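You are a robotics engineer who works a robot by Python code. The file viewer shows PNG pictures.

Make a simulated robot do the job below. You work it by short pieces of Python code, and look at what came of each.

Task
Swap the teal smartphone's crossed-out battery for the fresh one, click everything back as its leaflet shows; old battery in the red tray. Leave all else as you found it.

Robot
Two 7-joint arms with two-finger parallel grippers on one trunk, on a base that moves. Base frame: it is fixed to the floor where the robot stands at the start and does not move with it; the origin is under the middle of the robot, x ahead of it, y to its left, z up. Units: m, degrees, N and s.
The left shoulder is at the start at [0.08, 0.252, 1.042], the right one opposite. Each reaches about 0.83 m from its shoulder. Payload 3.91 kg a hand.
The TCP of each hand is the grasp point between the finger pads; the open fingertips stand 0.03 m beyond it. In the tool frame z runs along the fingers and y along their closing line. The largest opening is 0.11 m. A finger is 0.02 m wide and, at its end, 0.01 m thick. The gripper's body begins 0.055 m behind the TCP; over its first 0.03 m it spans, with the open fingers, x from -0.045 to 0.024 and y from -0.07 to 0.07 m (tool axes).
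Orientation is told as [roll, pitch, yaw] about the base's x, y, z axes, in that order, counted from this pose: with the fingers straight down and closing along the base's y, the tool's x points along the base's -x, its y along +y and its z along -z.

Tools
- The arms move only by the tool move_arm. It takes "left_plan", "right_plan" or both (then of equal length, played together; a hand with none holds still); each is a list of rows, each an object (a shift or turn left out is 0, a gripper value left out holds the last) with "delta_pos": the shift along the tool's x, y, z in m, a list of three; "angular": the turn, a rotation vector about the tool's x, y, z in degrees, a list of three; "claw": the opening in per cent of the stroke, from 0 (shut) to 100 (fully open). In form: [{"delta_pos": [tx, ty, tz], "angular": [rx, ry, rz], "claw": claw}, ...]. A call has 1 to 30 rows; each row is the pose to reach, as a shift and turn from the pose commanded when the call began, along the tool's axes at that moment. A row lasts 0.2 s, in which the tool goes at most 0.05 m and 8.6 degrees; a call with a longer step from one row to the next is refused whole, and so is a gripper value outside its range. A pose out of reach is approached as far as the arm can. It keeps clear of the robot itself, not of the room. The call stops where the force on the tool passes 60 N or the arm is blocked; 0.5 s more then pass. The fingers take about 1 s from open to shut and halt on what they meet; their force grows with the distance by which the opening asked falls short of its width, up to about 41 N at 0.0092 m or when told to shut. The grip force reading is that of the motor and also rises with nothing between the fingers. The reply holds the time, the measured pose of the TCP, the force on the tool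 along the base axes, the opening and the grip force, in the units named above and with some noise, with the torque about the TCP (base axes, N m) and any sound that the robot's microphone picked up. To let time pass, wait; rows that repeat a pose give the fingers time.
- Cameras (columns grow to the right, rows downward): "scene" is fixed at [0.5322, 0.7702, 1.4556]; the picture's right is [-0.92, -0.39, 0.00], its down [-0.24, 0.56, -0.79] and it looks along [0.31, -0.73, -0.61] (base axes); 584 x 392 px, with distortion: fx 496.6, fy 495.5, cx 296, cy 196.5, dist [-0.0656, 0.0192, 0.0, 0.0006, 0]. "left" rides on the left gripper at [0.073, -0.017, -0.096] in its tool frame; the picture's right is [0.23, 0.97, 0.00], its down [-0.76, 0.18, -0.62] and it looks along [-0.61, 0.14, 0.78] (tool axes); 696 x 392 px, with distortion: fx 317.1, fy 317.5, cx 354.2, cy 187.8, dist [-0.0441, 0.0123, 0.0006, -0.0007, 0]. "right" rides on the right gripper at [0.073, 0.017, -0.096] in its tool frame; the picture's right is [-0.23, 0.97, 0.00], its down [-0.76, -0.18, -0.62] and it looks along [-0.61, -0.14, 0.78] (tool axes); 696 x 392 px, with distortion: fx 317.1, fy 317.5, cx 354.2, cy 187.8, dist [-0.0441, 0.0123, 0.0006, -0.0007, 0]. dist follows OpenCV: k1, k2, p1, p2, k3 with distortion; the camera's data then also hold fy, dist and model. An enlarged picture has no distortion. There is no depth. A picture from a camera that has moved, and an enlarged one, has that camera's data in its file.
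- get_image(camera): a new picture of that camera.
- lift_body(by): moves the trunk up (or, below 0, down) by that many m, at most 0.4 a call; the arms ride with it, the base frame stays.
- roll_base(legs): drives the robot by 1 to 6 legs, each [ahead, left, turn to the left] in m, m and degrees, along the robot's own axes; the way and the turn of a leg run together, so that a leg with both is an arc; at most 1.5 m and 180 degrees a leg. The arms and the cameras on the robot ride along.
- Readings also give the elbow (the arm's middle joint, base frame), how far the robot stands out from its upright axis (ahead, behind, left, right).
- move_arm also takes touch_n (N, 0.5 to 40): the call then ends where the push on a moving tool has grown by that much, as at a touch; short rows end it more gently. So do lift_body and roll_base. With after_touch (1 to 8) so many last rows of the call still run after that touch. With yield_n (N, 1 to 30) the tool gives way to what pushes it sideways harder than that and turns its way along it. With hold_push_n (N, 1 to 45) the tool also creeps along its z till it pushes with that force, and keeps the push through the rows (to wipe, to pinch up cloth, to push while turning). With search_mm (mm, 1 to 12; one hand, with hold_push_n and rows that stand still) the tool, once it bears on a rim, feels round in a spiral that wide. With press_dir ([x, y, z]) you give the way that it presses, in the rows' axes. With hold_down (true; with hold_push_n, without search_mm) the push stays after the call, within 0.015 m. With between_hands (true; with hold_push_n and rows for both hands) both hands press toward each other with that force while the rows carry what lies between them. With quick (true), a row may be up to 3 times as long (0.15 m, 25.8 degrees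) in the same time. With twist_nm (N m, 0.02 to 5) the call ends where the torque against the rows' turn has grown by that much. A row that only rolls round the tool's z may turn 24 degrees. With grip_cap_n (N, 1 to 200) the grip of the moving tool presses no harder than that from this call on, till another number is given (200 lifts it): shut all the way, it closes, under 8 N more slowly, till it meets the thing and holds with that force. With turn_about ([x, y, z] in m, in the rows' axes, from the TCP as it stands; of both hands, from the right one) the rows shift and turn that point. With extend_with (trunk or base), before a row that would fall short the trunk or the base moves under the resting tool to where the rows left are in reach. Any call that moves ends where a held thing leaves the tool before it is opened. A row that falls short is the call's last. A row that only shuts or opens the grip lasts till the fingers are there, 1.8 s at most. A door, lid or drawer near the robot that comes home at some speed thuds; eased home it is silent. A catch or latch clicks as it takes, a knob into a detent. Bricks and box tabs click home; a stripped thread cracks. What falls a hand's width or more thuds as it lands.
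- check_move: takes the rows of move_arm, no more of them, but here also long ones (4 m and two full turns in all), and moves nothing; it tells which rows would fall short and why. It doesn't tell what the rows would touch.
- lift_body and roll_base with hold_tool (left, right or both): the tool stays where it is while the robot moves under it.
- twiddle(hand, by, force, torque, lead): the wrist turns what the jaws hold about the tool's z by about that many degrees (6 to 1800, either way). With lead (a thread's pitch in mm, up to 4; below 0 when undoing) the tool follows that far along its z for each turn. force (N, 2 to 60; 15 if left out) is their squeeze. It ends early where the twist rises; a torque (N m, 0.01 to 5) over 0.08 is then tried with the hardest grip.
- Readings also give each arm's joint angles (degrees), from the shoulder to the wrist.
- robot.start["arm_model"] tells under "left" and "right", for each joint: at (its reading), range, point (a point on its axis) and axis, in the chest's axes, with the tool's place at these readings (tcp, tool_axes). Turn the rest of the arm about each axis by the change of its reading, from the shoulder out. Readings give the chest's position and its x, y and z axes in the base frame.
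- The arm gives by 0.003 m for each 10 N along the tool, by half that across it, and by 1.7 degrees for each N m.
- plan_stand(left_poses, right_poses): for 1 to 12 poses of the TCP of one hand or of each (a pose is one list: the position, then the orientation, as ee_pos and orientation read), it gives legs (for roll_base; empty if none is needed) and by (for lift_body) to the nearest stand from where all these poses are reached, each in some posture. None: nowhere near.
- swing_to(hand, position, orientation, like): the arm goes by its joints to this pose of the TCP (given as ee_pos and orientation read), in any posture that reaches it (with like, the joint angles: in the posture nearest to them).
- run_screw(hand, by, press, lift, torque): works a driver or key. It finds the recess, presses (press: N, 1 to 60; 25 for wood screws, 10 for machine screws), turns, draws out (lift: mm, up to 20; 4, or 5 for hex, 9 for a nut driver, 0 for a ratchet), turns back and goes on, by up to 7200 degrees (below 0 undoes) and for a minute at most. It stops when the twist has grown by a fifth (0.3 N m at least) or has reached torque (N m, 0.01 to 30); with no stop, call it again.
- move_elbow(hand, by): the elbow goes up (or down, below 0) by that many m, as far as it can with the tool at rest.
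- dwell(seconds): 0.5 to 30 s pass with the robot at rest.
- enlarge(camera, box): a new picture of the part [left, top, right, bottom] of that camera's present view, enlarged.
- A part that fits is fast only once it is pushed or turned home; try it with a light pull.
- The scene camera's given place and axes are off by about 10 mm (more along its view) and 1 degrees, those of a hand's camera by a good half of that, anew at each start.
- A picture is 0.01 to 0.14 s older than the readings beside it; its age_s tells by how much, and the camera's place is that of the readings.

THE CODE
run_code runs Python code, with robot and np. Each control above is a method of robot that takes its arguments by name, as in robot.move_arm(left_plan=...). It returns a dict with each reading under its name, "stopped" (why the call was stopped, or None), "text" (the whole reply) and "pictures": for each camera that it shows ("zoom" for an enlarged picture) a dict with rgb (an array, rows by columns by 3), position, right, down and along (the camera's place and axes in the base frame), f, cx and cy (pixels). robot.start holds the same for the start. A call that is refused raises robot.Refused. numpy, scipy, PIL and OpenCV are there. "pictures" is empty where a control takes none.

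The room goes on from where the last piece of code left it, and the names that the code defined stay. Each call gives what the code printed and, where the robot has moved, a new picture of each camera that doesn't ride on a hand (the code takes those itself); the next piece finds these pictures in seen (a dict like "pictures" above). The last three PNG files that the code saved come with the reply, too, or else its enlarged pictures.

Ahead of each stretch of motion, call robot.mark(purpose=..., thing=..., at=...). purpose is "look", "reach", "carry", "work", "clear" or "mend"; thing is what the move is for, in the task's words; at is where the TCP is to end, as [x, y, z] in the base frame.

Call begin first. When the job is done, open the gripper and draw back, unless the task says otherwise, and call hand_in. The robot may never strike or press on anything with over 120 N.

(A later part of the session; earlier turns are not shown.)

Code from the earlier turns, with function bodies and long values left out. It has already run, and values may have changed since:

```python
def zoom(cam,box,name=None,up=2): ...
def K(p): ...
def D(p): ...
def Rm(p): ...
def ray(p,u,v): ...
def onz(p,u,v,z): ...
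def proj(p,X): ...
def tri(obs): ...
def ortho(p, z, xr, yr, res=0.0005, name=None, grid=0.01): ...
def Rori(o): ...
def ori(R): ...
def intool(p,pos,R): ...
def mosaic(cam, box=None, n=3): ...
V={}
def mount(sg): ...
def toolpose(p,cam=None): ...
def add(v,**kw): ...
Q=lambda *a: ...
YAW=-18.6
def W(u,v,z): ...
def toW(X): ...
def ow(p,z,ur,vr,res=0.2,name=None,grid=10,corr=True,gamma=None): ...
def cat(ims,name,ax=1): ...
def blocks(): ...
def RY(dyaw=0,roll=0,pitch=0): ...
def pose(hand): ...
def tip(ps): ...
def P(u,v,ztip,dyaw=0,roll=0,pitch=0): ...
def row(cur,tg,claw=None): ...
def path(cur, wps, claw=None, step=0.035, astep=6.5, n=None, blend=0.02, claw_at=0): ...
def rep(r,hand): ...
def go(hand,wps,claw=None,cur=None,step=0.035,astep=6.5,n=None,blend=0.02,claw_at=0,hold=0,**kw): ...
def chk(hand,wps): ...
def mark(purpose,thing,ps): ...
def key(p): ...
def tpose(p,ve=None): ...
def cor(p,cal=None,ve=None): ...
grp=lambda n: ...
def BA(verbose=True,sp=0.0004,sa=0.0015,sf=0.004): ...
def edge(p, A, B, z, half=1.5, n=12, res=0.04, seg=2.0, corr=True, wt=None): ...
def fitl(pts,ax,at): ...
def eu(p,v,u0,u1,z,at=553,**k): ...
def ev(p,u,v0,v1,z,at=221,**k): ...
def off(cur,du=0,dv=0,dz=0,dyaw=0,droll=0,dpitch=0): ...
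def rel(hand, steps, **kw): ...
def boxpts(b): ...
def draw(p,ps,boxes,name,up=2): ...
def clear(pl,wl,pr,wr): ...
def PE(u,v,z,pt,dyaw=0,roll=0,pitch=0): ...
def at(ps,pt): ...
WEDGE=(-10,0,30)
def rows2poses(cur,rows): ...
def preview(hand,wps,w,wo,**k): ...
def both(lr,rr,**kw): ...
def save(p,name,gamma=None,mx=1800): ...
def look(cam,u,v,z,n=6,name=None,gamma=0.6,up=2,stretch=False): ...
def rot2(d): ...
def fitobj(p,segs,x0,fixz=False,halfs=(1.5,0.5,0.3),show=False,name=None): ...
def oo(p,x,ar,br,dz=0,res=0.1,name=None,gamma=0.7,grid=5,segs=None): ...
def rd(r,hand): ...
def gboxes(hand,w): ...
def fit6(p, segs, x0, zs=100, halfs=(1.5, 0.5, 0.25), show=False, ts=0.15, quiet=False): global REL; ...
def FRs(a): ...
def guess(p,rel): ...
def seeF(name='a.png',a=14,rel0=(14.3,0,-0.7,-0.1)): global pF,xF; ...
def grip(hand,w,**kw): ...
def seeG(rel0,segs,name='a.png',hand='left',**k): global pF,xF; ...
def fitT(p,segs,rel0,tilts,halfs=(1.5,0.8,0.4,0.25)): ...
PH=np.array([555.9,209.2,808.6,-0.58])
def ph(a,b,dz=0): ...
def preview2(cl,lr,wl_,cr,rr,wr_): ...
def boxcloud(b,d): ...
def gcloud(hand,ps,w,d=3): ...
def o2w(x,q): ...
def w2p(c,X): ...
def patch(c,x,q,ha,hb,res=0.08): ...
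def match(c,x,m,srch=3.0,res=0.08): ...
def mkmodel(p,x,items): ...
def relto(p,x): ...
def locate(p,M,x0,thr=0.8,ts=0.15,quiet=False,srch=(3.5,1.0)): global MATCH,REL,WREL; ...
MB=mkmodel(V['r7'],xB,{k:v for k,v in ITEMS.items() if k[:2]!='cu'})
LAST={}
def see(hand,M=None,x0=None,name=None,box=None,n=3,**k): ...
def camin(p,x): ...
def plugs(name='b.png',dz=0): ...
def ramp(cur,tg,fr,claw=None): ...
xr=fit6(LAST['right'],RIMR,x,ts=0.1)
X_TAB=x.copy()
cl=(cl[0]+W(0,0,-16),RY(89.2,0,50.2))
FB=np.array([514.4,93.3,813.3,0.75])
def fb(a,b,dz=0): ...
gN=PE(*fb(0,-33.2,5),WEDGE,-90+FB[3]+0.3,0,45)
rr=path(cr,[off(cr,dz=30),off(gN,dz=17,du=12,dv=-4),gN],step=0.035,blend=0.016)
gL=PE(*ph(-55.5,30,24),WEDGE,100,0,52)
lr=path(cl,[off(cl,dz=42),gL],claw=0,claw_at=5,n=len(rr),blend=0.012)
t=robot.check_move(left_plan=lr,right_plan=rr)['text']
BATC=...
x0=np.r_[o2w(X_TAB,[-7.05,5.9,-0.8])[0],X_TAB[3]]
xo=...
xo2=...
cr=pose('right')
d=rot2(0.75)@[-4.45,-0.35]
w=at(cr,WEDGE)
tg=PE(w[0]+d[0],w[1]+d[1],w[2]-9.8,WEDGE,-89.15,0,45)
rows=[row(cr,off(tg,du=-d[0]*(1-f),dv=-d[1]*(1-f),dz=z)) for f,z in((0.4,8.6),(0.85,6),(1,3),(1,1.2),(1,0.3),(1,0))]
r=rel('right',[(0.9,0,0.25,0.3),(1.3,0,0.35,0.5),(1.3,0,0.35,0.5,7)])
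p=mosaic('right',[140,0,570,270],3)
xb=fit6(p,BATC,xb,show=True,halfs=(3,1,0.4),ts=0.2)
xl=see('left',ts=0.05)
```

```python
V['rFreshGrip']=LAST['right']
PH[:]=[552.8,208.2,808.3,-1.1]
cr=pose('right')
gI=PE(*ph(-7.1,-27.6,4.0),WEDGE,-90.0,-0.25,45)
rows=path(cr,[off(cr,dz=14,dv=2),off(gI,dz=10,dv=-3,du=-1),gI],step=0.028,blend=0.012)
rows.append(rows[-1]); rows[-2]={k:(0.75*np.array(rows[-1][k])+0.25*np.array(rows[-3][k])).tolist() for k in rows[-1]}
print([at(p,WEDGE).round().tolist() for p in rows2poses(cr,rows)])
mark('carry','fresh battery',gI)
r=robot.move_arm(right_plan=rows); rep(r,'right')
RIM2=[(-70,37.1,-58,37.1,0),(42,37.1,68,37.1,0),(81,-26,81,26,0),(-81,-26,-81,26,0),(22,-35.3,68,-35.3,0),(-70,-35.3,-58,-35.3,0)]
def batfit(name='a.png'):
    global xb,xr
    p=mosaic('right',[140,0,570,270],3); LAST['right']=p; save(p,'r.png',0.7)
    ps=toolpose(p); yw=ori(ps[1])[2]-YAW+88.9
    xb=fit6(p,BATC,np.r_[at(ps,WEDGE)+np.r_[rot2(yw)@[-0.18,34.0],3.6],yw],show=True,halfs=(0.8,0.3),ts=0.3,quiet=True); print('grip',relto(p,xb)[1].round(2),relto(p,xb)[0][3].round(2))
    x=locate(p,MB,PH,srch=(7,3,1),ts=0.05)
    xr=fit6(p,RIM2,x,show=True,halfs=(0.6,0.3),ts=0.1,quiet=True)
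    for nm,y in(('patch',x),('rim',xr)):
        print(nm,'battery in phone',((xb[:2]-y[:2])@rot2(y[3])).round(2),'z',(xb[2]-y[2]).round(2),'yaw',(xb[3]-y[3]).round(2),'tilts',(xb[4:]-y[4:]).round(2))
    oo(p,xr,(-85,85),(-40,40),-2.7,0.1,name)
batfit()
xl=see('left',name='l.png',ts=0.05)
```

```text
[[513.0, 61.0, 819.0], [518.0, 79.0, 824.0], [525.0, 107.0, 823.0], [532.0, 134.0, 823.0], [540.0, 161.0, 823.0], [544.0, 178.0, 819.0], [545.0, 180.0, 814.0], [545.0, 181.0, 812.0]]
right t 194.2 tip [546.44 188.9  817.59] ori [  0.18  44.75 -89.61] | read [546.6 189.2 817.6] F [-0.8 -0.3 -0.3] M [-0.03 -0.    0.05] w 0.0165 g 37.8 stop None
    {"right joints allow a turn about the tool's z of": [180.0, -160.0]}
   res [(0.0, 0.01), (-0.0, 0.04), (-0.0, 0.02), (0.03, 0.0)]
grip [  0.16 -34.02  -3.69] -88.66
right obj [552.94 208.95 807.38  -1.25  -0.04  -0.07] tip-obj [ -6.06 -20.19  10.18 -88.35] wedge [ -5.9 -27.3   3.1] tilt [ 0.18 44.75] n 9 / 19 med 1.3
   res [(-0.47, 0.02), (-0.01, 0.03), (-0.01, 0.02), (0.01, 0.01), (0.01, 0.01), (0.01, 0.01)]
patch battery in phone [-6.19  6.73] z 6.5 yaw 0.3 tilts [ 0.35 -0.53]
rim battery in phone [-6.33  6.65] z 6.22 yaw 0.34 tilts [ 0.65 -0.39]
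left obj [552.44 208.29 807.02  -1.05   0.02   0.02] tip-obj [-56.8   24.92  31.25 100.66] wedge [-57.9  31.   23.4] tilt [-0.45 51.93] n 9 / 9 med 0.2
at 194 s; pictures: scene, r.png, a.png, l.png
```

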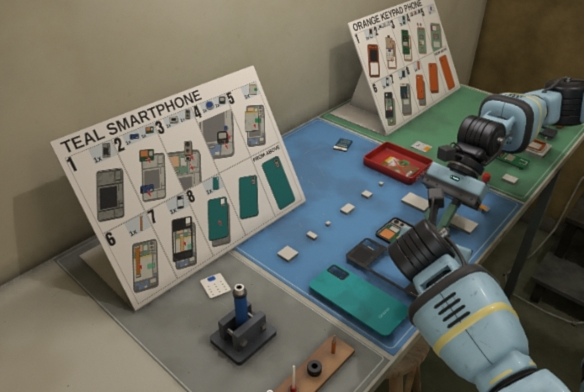

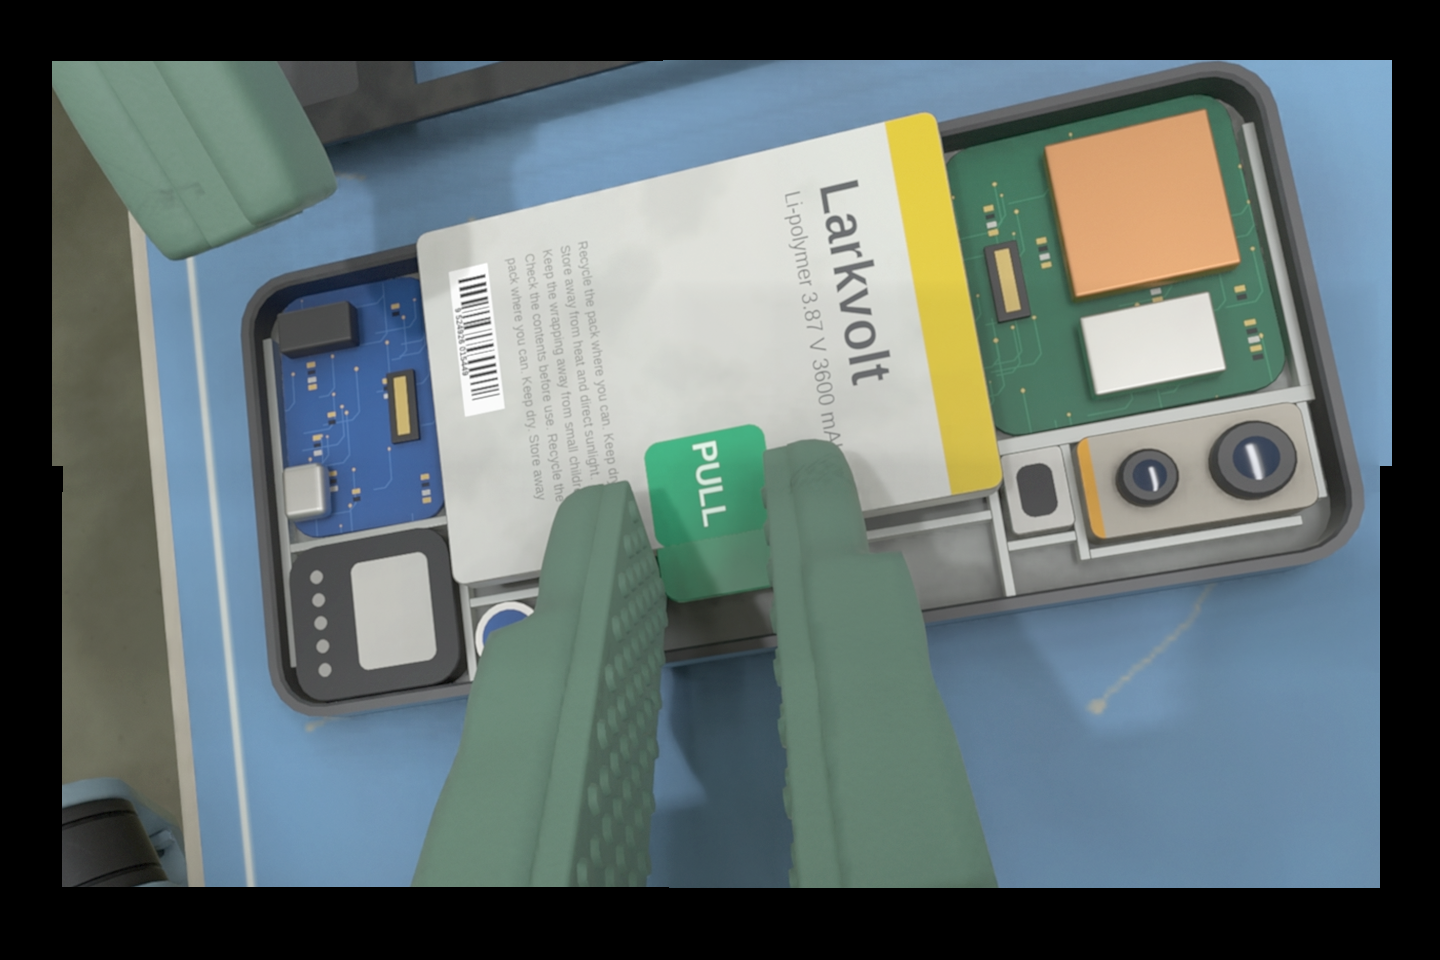

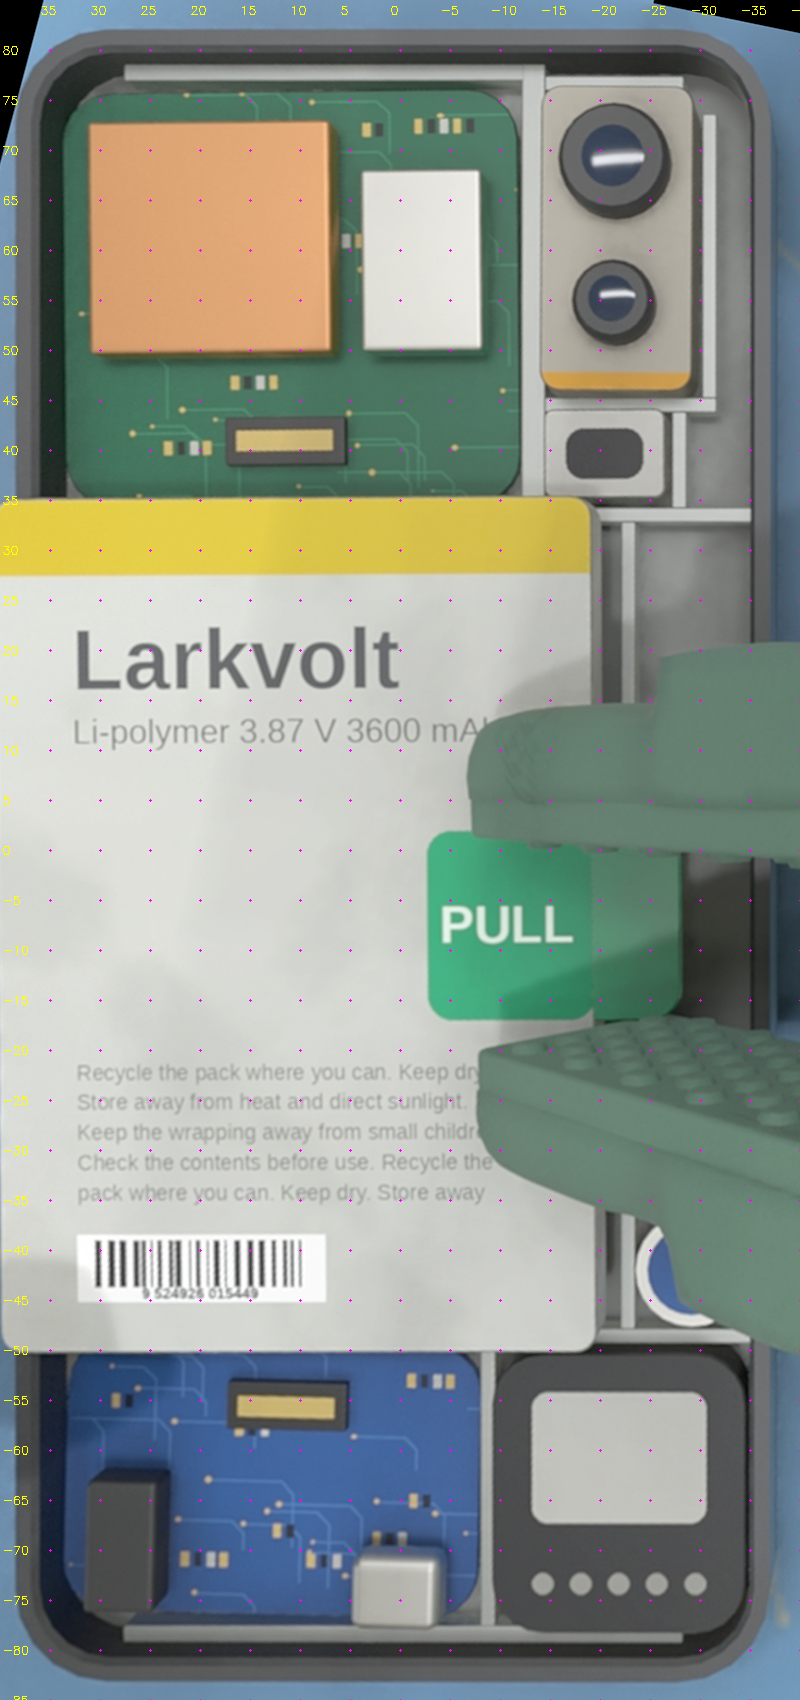

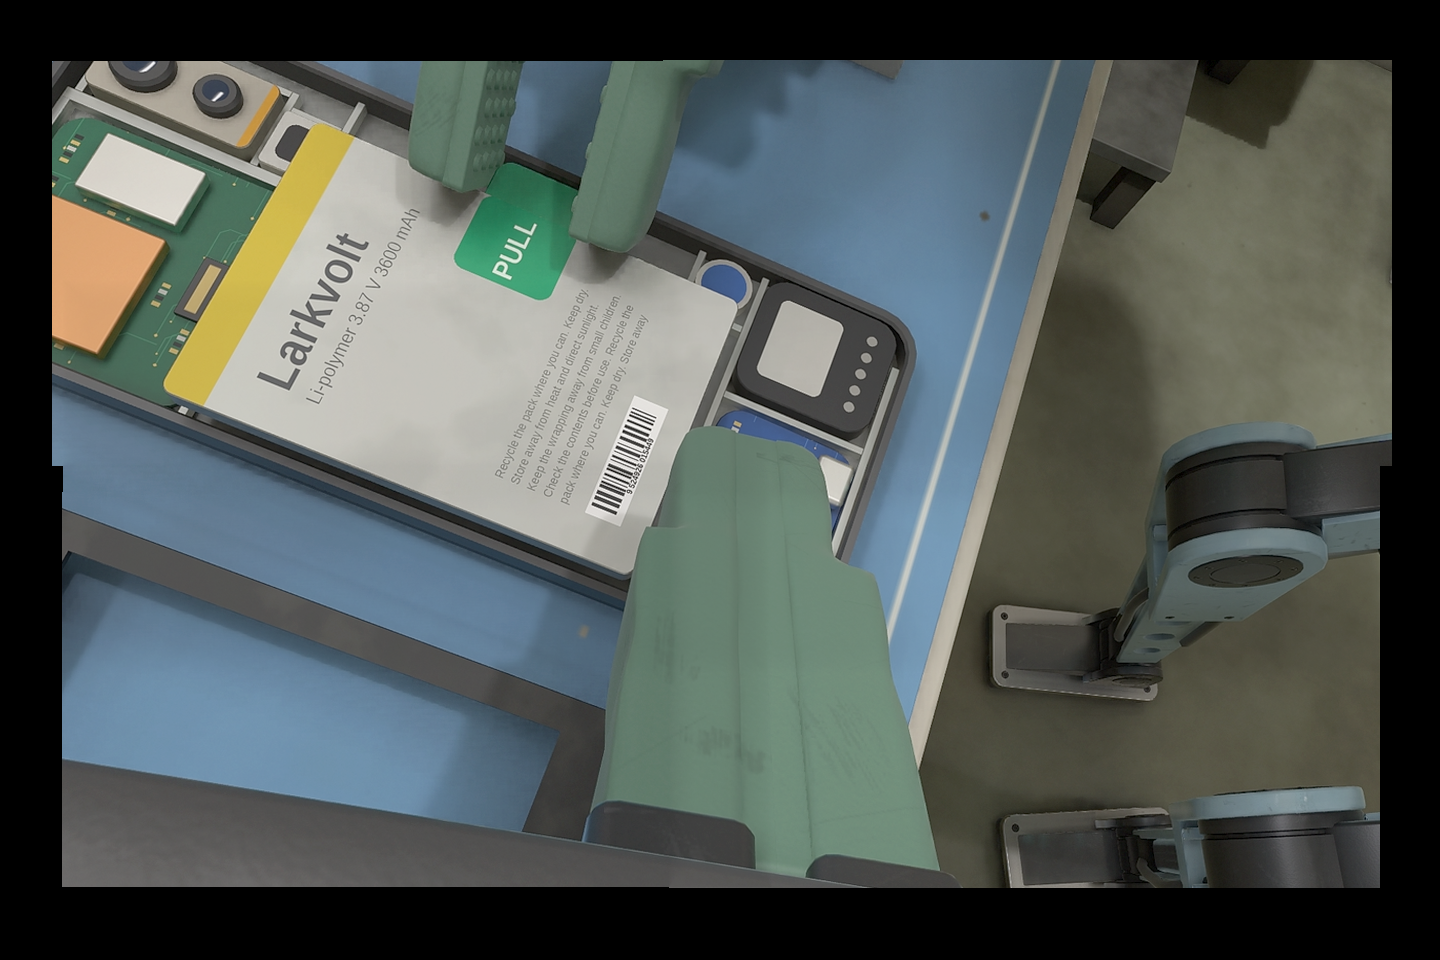

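```python
def parts(p,x):
    c=cor(p,ve={}); out={}
    for k,m in MB.items():
        uv,sc=match(c,x,m,1.5)
        if sc>0.85:
            q=m['q']; J=np.array([w2p(c,o2w(x,q+d))[0]-w2p(c,o2w(x,q))[0] for d in([1,0,0],[0,1,0])]).T
            out[k]=np.linalg.solve(J,uv-w2p(c,o2w(x,q))[0]).round(2).tolist()
    print(out)
parts(LAST['right'],xr)
x7=fit6(V['r7'],[(-70,37.1,68,37.1,0)]+RIM2[2:],locate(V['r7'],MB,PH,srch=(7,3,1),quiet=True),halfs=(0.6,0.3),ts=0.1,show=True); parts(V['r7'],x7)
r=rel('right',[(-0.6,-0.2,-0.9,-0.15),(-1.15,-0.35,-2.3,-0.3),(-1.3,-0.35,-3.3,-0.33),(-1.3,-0.35,-3.7,-0.33)])
batfit()
```

```text
{'flash': [0.14, -0.1], 'spk1': [0.2, -0.25], 'spk2': [0.28, -0.22], 'spk3': [0.18, -0.21], 'spk4': [0.27, -0.28], 'dots': [0.32, -0.27], 'smd1': [0.02, 0.16], 'smd2': [-0.28, -0.07], 'smd3': [-0.39, -0.13], 'via': [-0.14, -0.21], 'cam': [-0.25, 0.28], 'si': [-0.01, 0.18], 'b1': [-0.55, -0.51], 'b2': [-0.46, -0.22], 'b3': [0.24, -0.54], 'b4': [0.11, -0.18], 'b5': [-0.07, -0.25], 'smd4': [-0.35, -0.13]}
   res [(-0.0, 0.01), (-0.0, 0.03), (-0.0, 0.02), (0.02, 0.02), (0.0, 0.01)]
obj [554.89 209.16 808.59  -0.56  -0.04  -0.24]  tip-obj [-15.12 -55.43  43.16 -89.9 ] tilt [ 0.06 55.07] mad 0.004
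{'flash': [-0.03, -0.04], 'spk1': [-0.02, -0.02], 'spk2': [-0.01, -0.02], 'spk3': [-0.01, -0.02], 'spk4': [-0.0, -0.02], 'dots': [-0.01, -0.02], 'motor': [-0.01, -0.03], 'smd1': [-0.0, -0.03], 'smd2': [0.01, -0.02], 'smd3': [0.0, -0.01], 'via': [-0.02, -0.03], 'via2': [-0.01, -0.03], 'cam': [-0.03, -0.03], 'si': [-0.01, -0.03], 'b1': [-0.01, -0.02], 'b2': [-0.01, -0.02], 'b3': [-0.0, -0.01], 'b4': [-0.0, -0.01], 'b5': [-0.0, -0.01], 'via3': [0.01, -0.01]}
right t 195.4 tip [545.7  189.02 815.93] ori [ -0.3   45.12 -90.28] | read [544.9 189.7 816.1] F [ 0.3 -0.1 -0.6] M [-0.03 -0.    0.02] w 0.0165 g 37.9 stop None
    {"right joints allow a turn about the tool's z of": [180.0, -160.0]}
   res [(-0.0, 0.01), (-0.0, 0.05), (0.01, 0.03), (0.06, 0.01)]
grip [ -0.23 -33.74  -4.5 ] -89.11
right obj [553.02 208.69 809.    -1.18  -0.07  -0.07] tip-obj [ -6.91 -19.82   6.9  -89.1 ] wedge [ -6.8 -26.9  -0.2] tilt [-0.3  45.12] n 13 / 21 med 0.91
   res [(-0.01, 0.01), (-0.01, 0.09), (-0.01, 0.09), (0.01, 0.02), (0.04, 0.04), (-0.05, 0.01)]
patch battery in phone [-6.57  6.87] z 3.95 yaw 0.01 tilts [-0.13 -0.59]
rim battery in phone [-6.68  6.99] z 3.54 yaw -0.07 tilts [ 0.07 -0.37]
at 195 s; pictures: scene, r.png, a.png
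```

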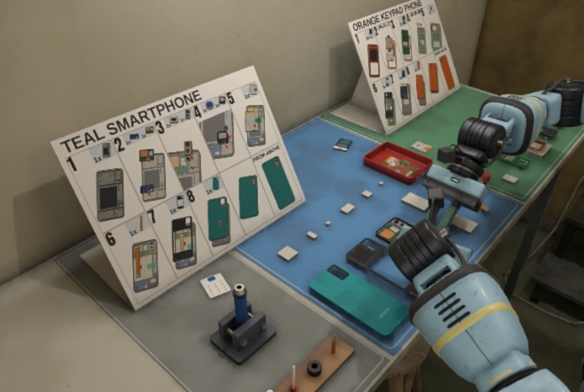

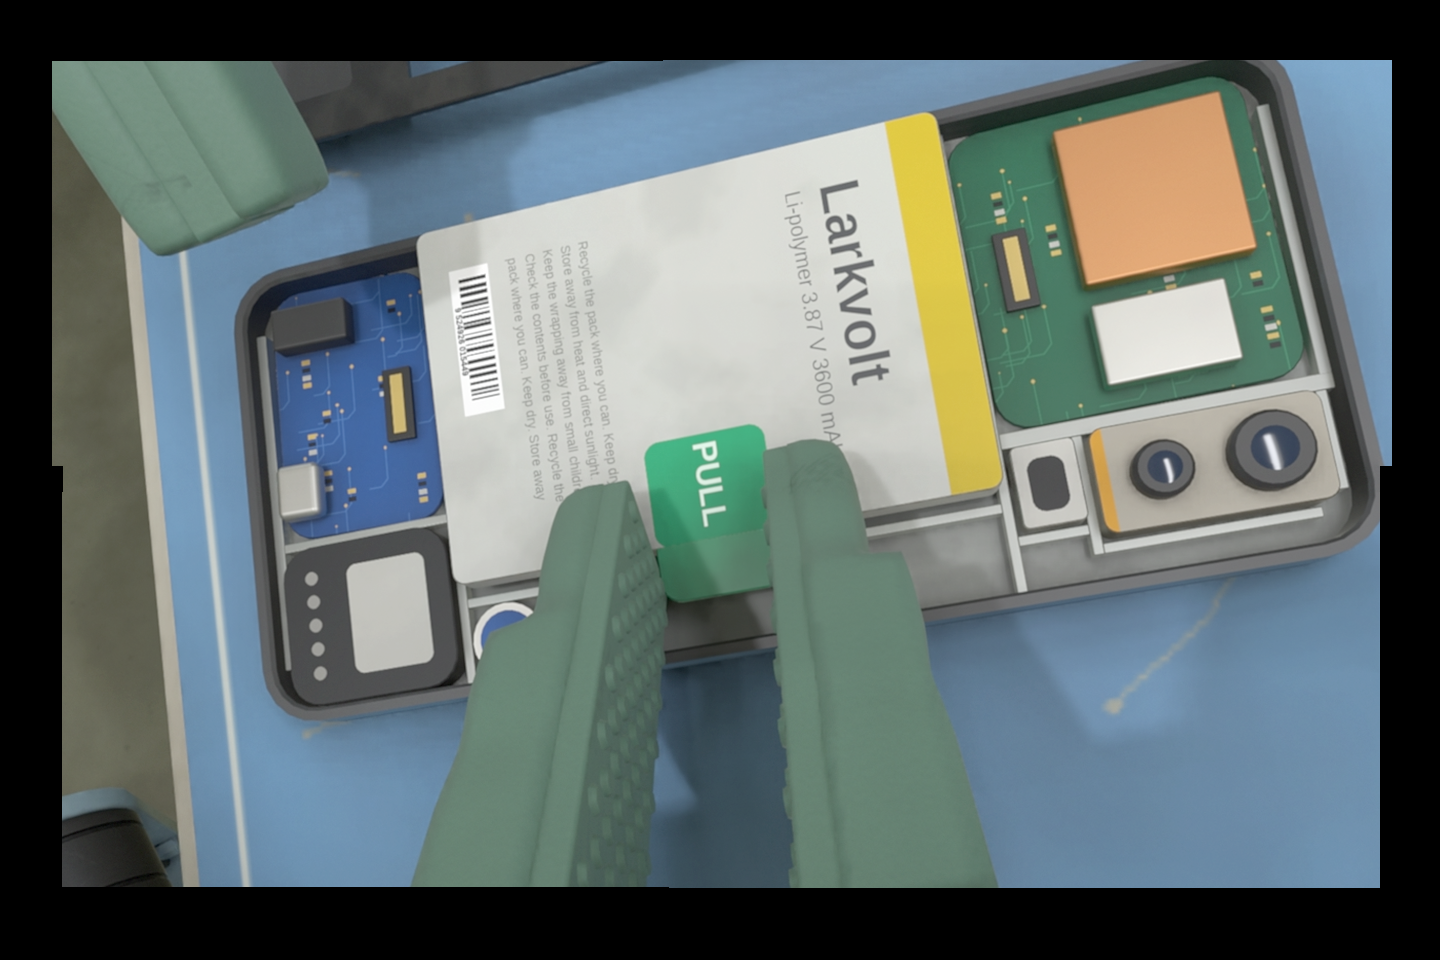

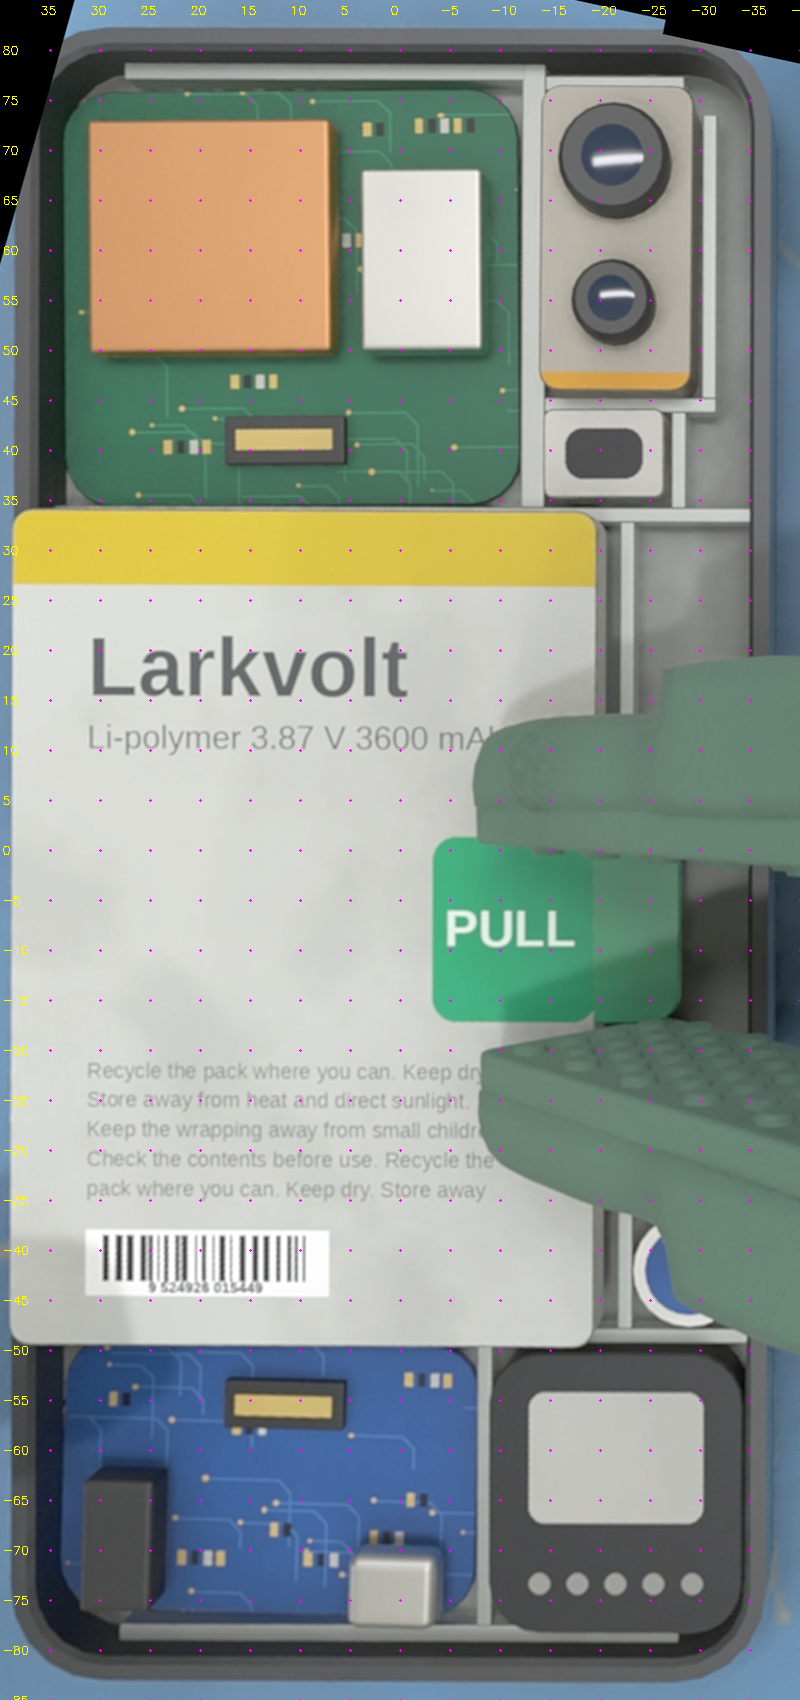

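```python
BATC=[(-35,28,35,28,0),(32.93,-22,32.93,22,0),(-40,-22,-40,22,0),(28,-28,37,-28,0)]
r=rel('right',[(-0.3,-0.5,-0.3,0),(-0.38,-0.7,-0.8,0),(-0.38,-0.7,-1.7,0),(-0.38,-0.7,-2.8,0),(-0.38,-0.7,-3.5,0),(-0.38,-0.7,-3.8,0)])
batfit()
xl=see('left',name='l.png',ts=0.05)
```

```text
right t 196.6 tip [543.31 187.99 812.91] ori [ -0.39  45.22 -90.44] | read [543.1 187.3 813.1] F [-0.2 -0.3  1.8] M [-0.02  0.06  0.01] w 0.0165 g 38.1 stop None
    {"right joints allow a turn about the tool's z of": [180.0, -160.0]}
   res [(-0.0, 0.0), (0.0, 0.01), (0.0, 0.01), (0.0, 0.0)]
grip [  0.25 -34.09  -3.49] -89.0
right obj [552.24 209.59 807.98  -1.32  -0.07  -0.09] tip-obj [ -8.44 -21.79   4.89 -89.13] wedge [ -8.3 -28.8  -2.2] tilt [-0.39 45.22] n 13 / 21 med 0.95
   res [(-0.04, 0.01), (-0.32, 0.17), (-0.03, 0.11), (0.01, 0.01), (0.02, 0.03), (0.1, 0.14)]
patch battery in phone [-8.5   5.25] z 1.3 yaw -0.13 tilts [0.08 0.05]
rim battery in phone [-8.61  5.34] z 0.87 yaw -0.18 tilts [0.25 0.36]
left obj [552.34 208.37 806.89  -1.17   0.07  -0.  ] tip-obj [-57.01  24.64  31.53 100.78] wedge [-58.2  30.7  23.7] tilt [-0.47 51.93] n 13 / 15 med 0.46
at 197 s; pictures: scene, r.png, a.png, l.png
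```

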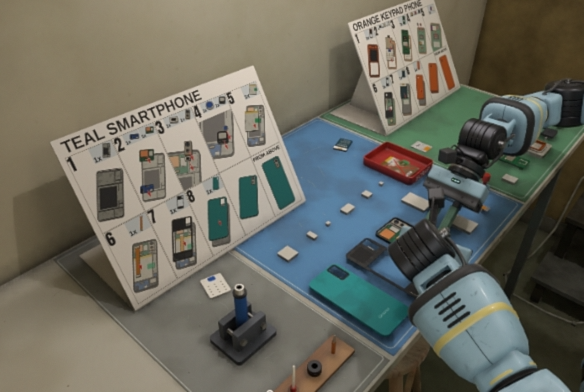

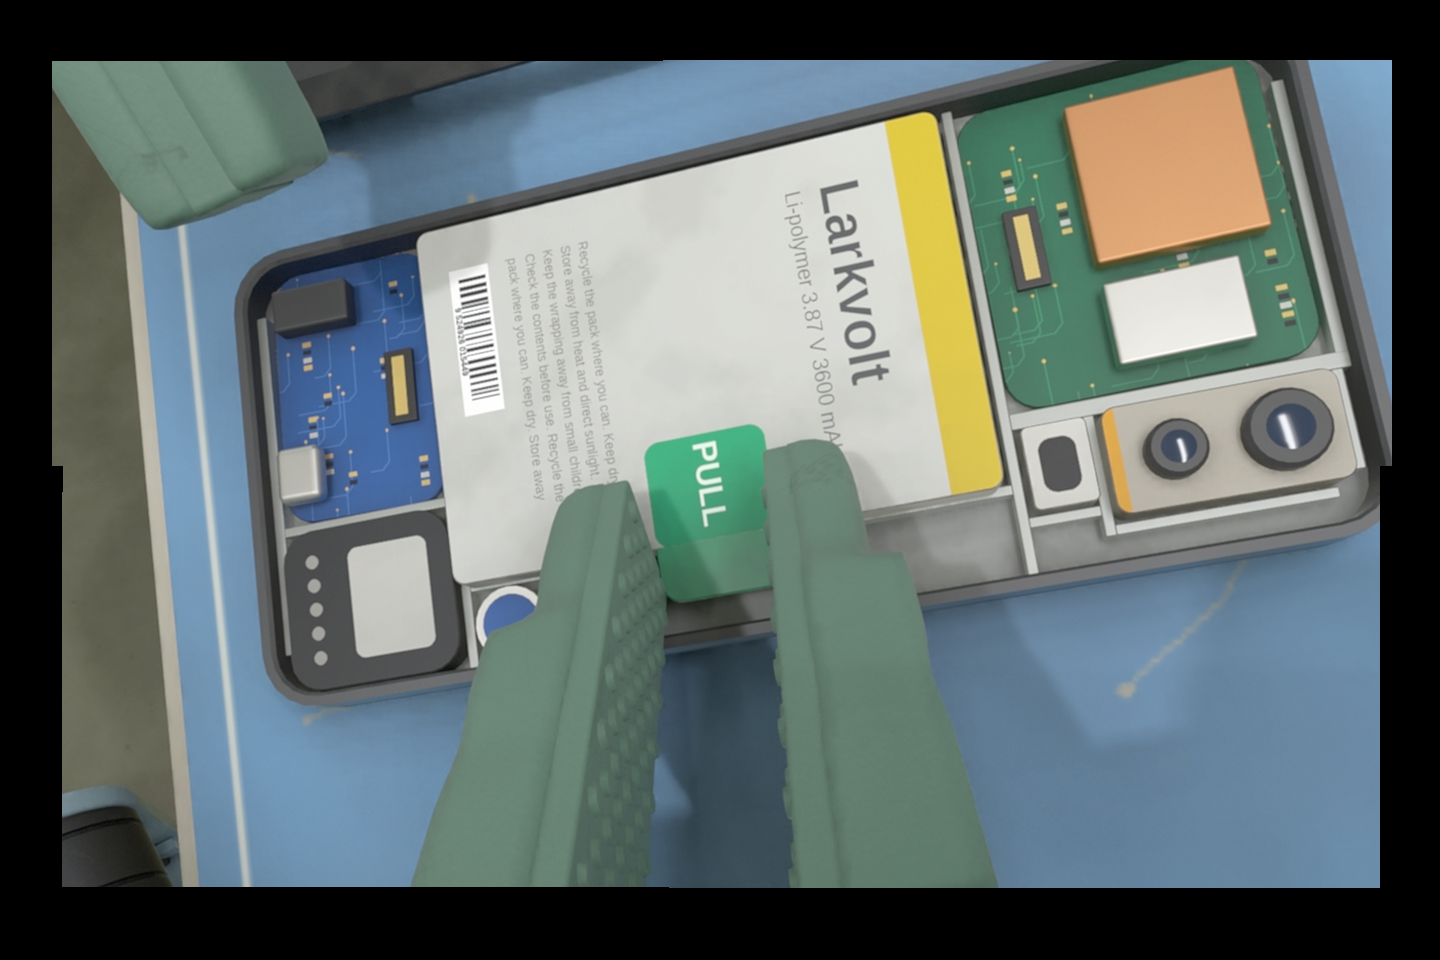

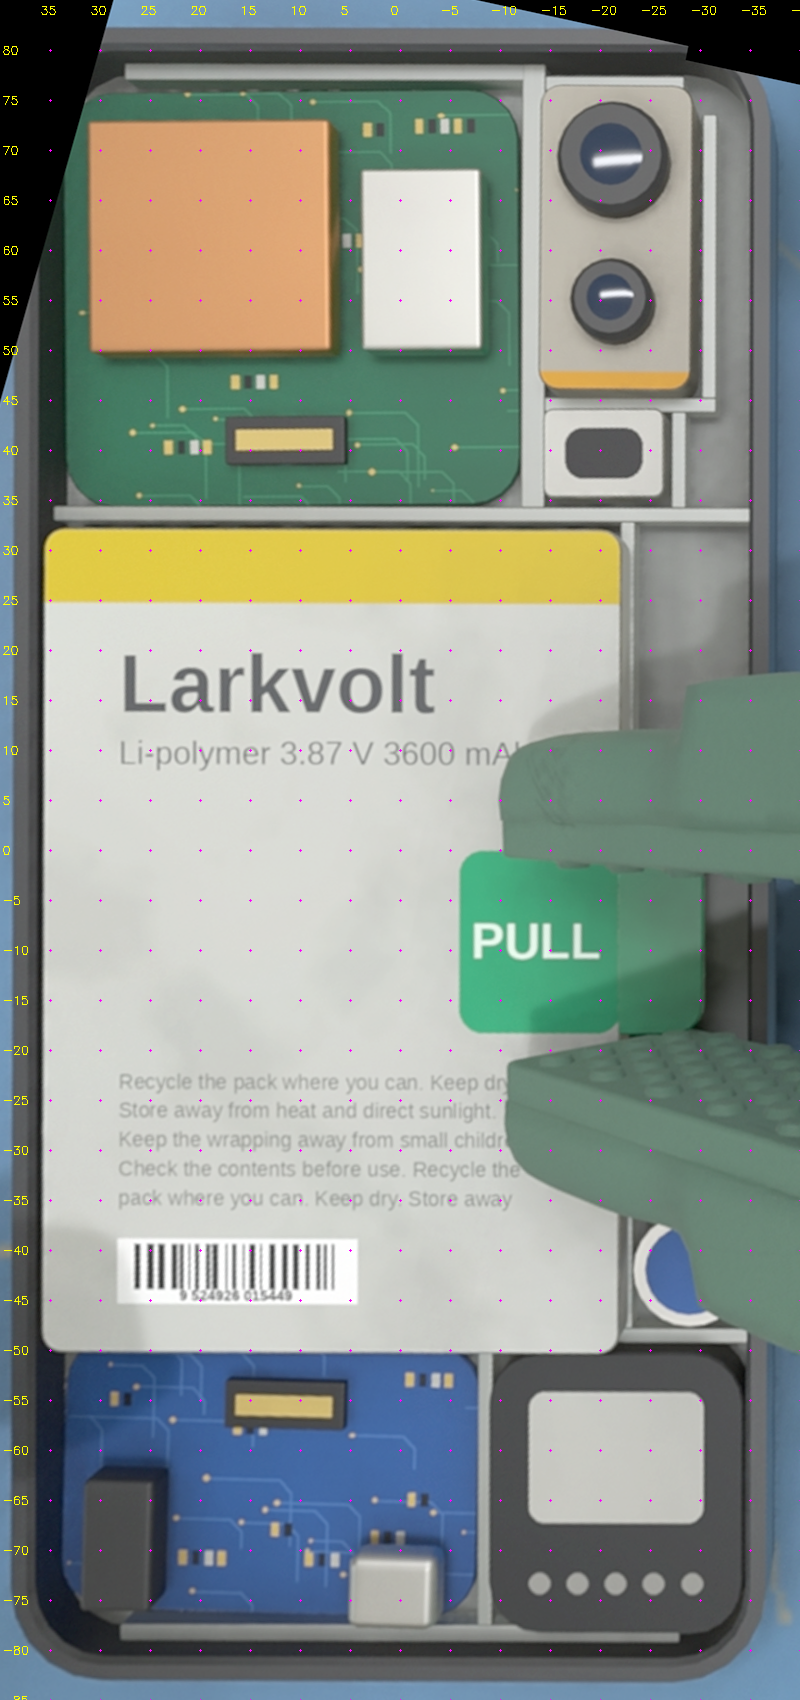

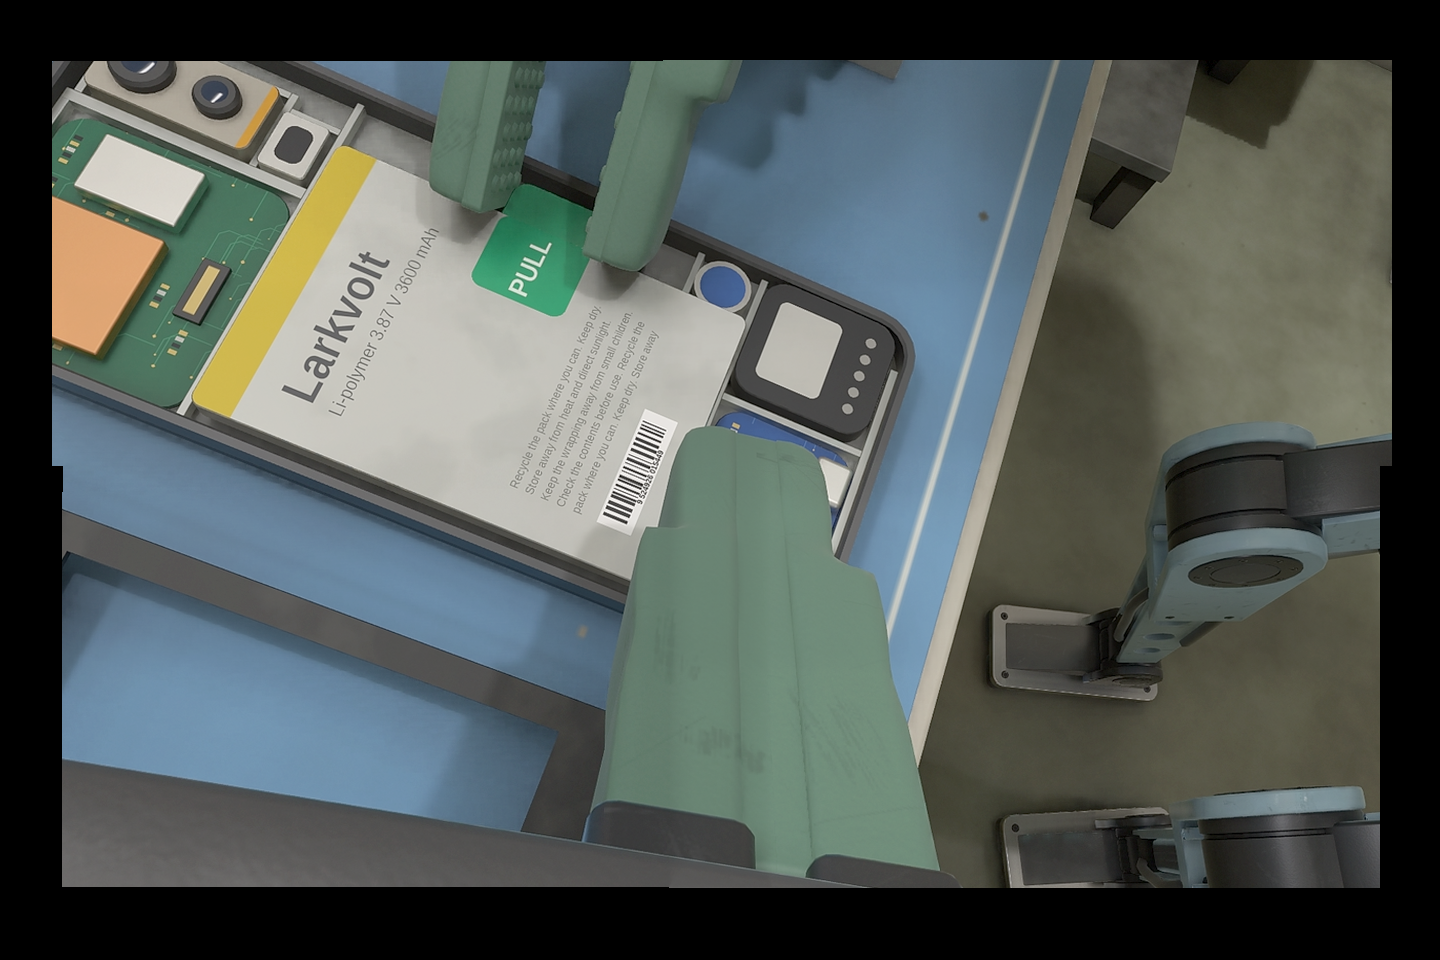

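```python
r=rel('right',[(0.35,0.45,0.3,0.05),(0.7,0.9,0.3,0.1),(0.9,1.1,0.1,0.12),(0.9,1.1,-0.5,0.12),(0.9,1.1,-1.2,0.12),(0.9,1.1,-1.6,0.12)])
RIM2=[(-70,37.1,-52,37.1,0),(36,37.1,58,37.1,0),(81,-20,81,22,0),(-81,-26,-81,26,0),(22,-35.3,68,-35.3,0),(-70,-35.3,-58,-35.3,0)]
batfit()
xl=see('left',name='l.png',ts=0.05)
```

```text
right t 197.9 tip [545.65 188.33 811.78] ori [ -0.23  45.07 -90.31] | read [544.  188.3 811.7] F [ 0.   0.  -0.7] M [-0.04 -0.01  0.  ] w 0.0165 g 37.6 stop None
    {"right joints allow a turn about the tool's z of": [180.0, -160.0]}
   res [(-0.0, 0.01), (-0.0, 0.01), (0.01, 0.16), (-0.01, 0.01)]
grip [  0.32 -34.1   -3.64] -88.8
right obj [553.74 208.62 808.45  -1.24  -0.06  -0.07] tip-obj [ -7.65 -20.46   3.3  -89.06] wedge [ -7.5 -27.5  -3.8] tilt [-0.23 45.07] n 13 / 21 med 1.02
   res [(-0.04, 0.01), (-0.05, 0.14), (-0.03, 0.06), (0.03, 0.05), (0.0, 0.01), (0.13, 0.0)]
patch battery in phone [-7.71  6.58] z -0.32 yaw -0.26 tilts [ 0.3  -0.28]
rim battery in phone [-7.66  6.61] z -0.77 yaw -0.2 tilts [0.25 0.12]
left obj [552.36 208.36 806.9   -1.17   0.07  -0.  ] tip-obj [-56.87  24.7   31.43 100.8 ] wedge [-58.   30.8  23.6] tilt [-0.45 51.93] n 13 / 15 med 0.5
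at 198 s; pictures: scene, r.png, a.png, l.png
```

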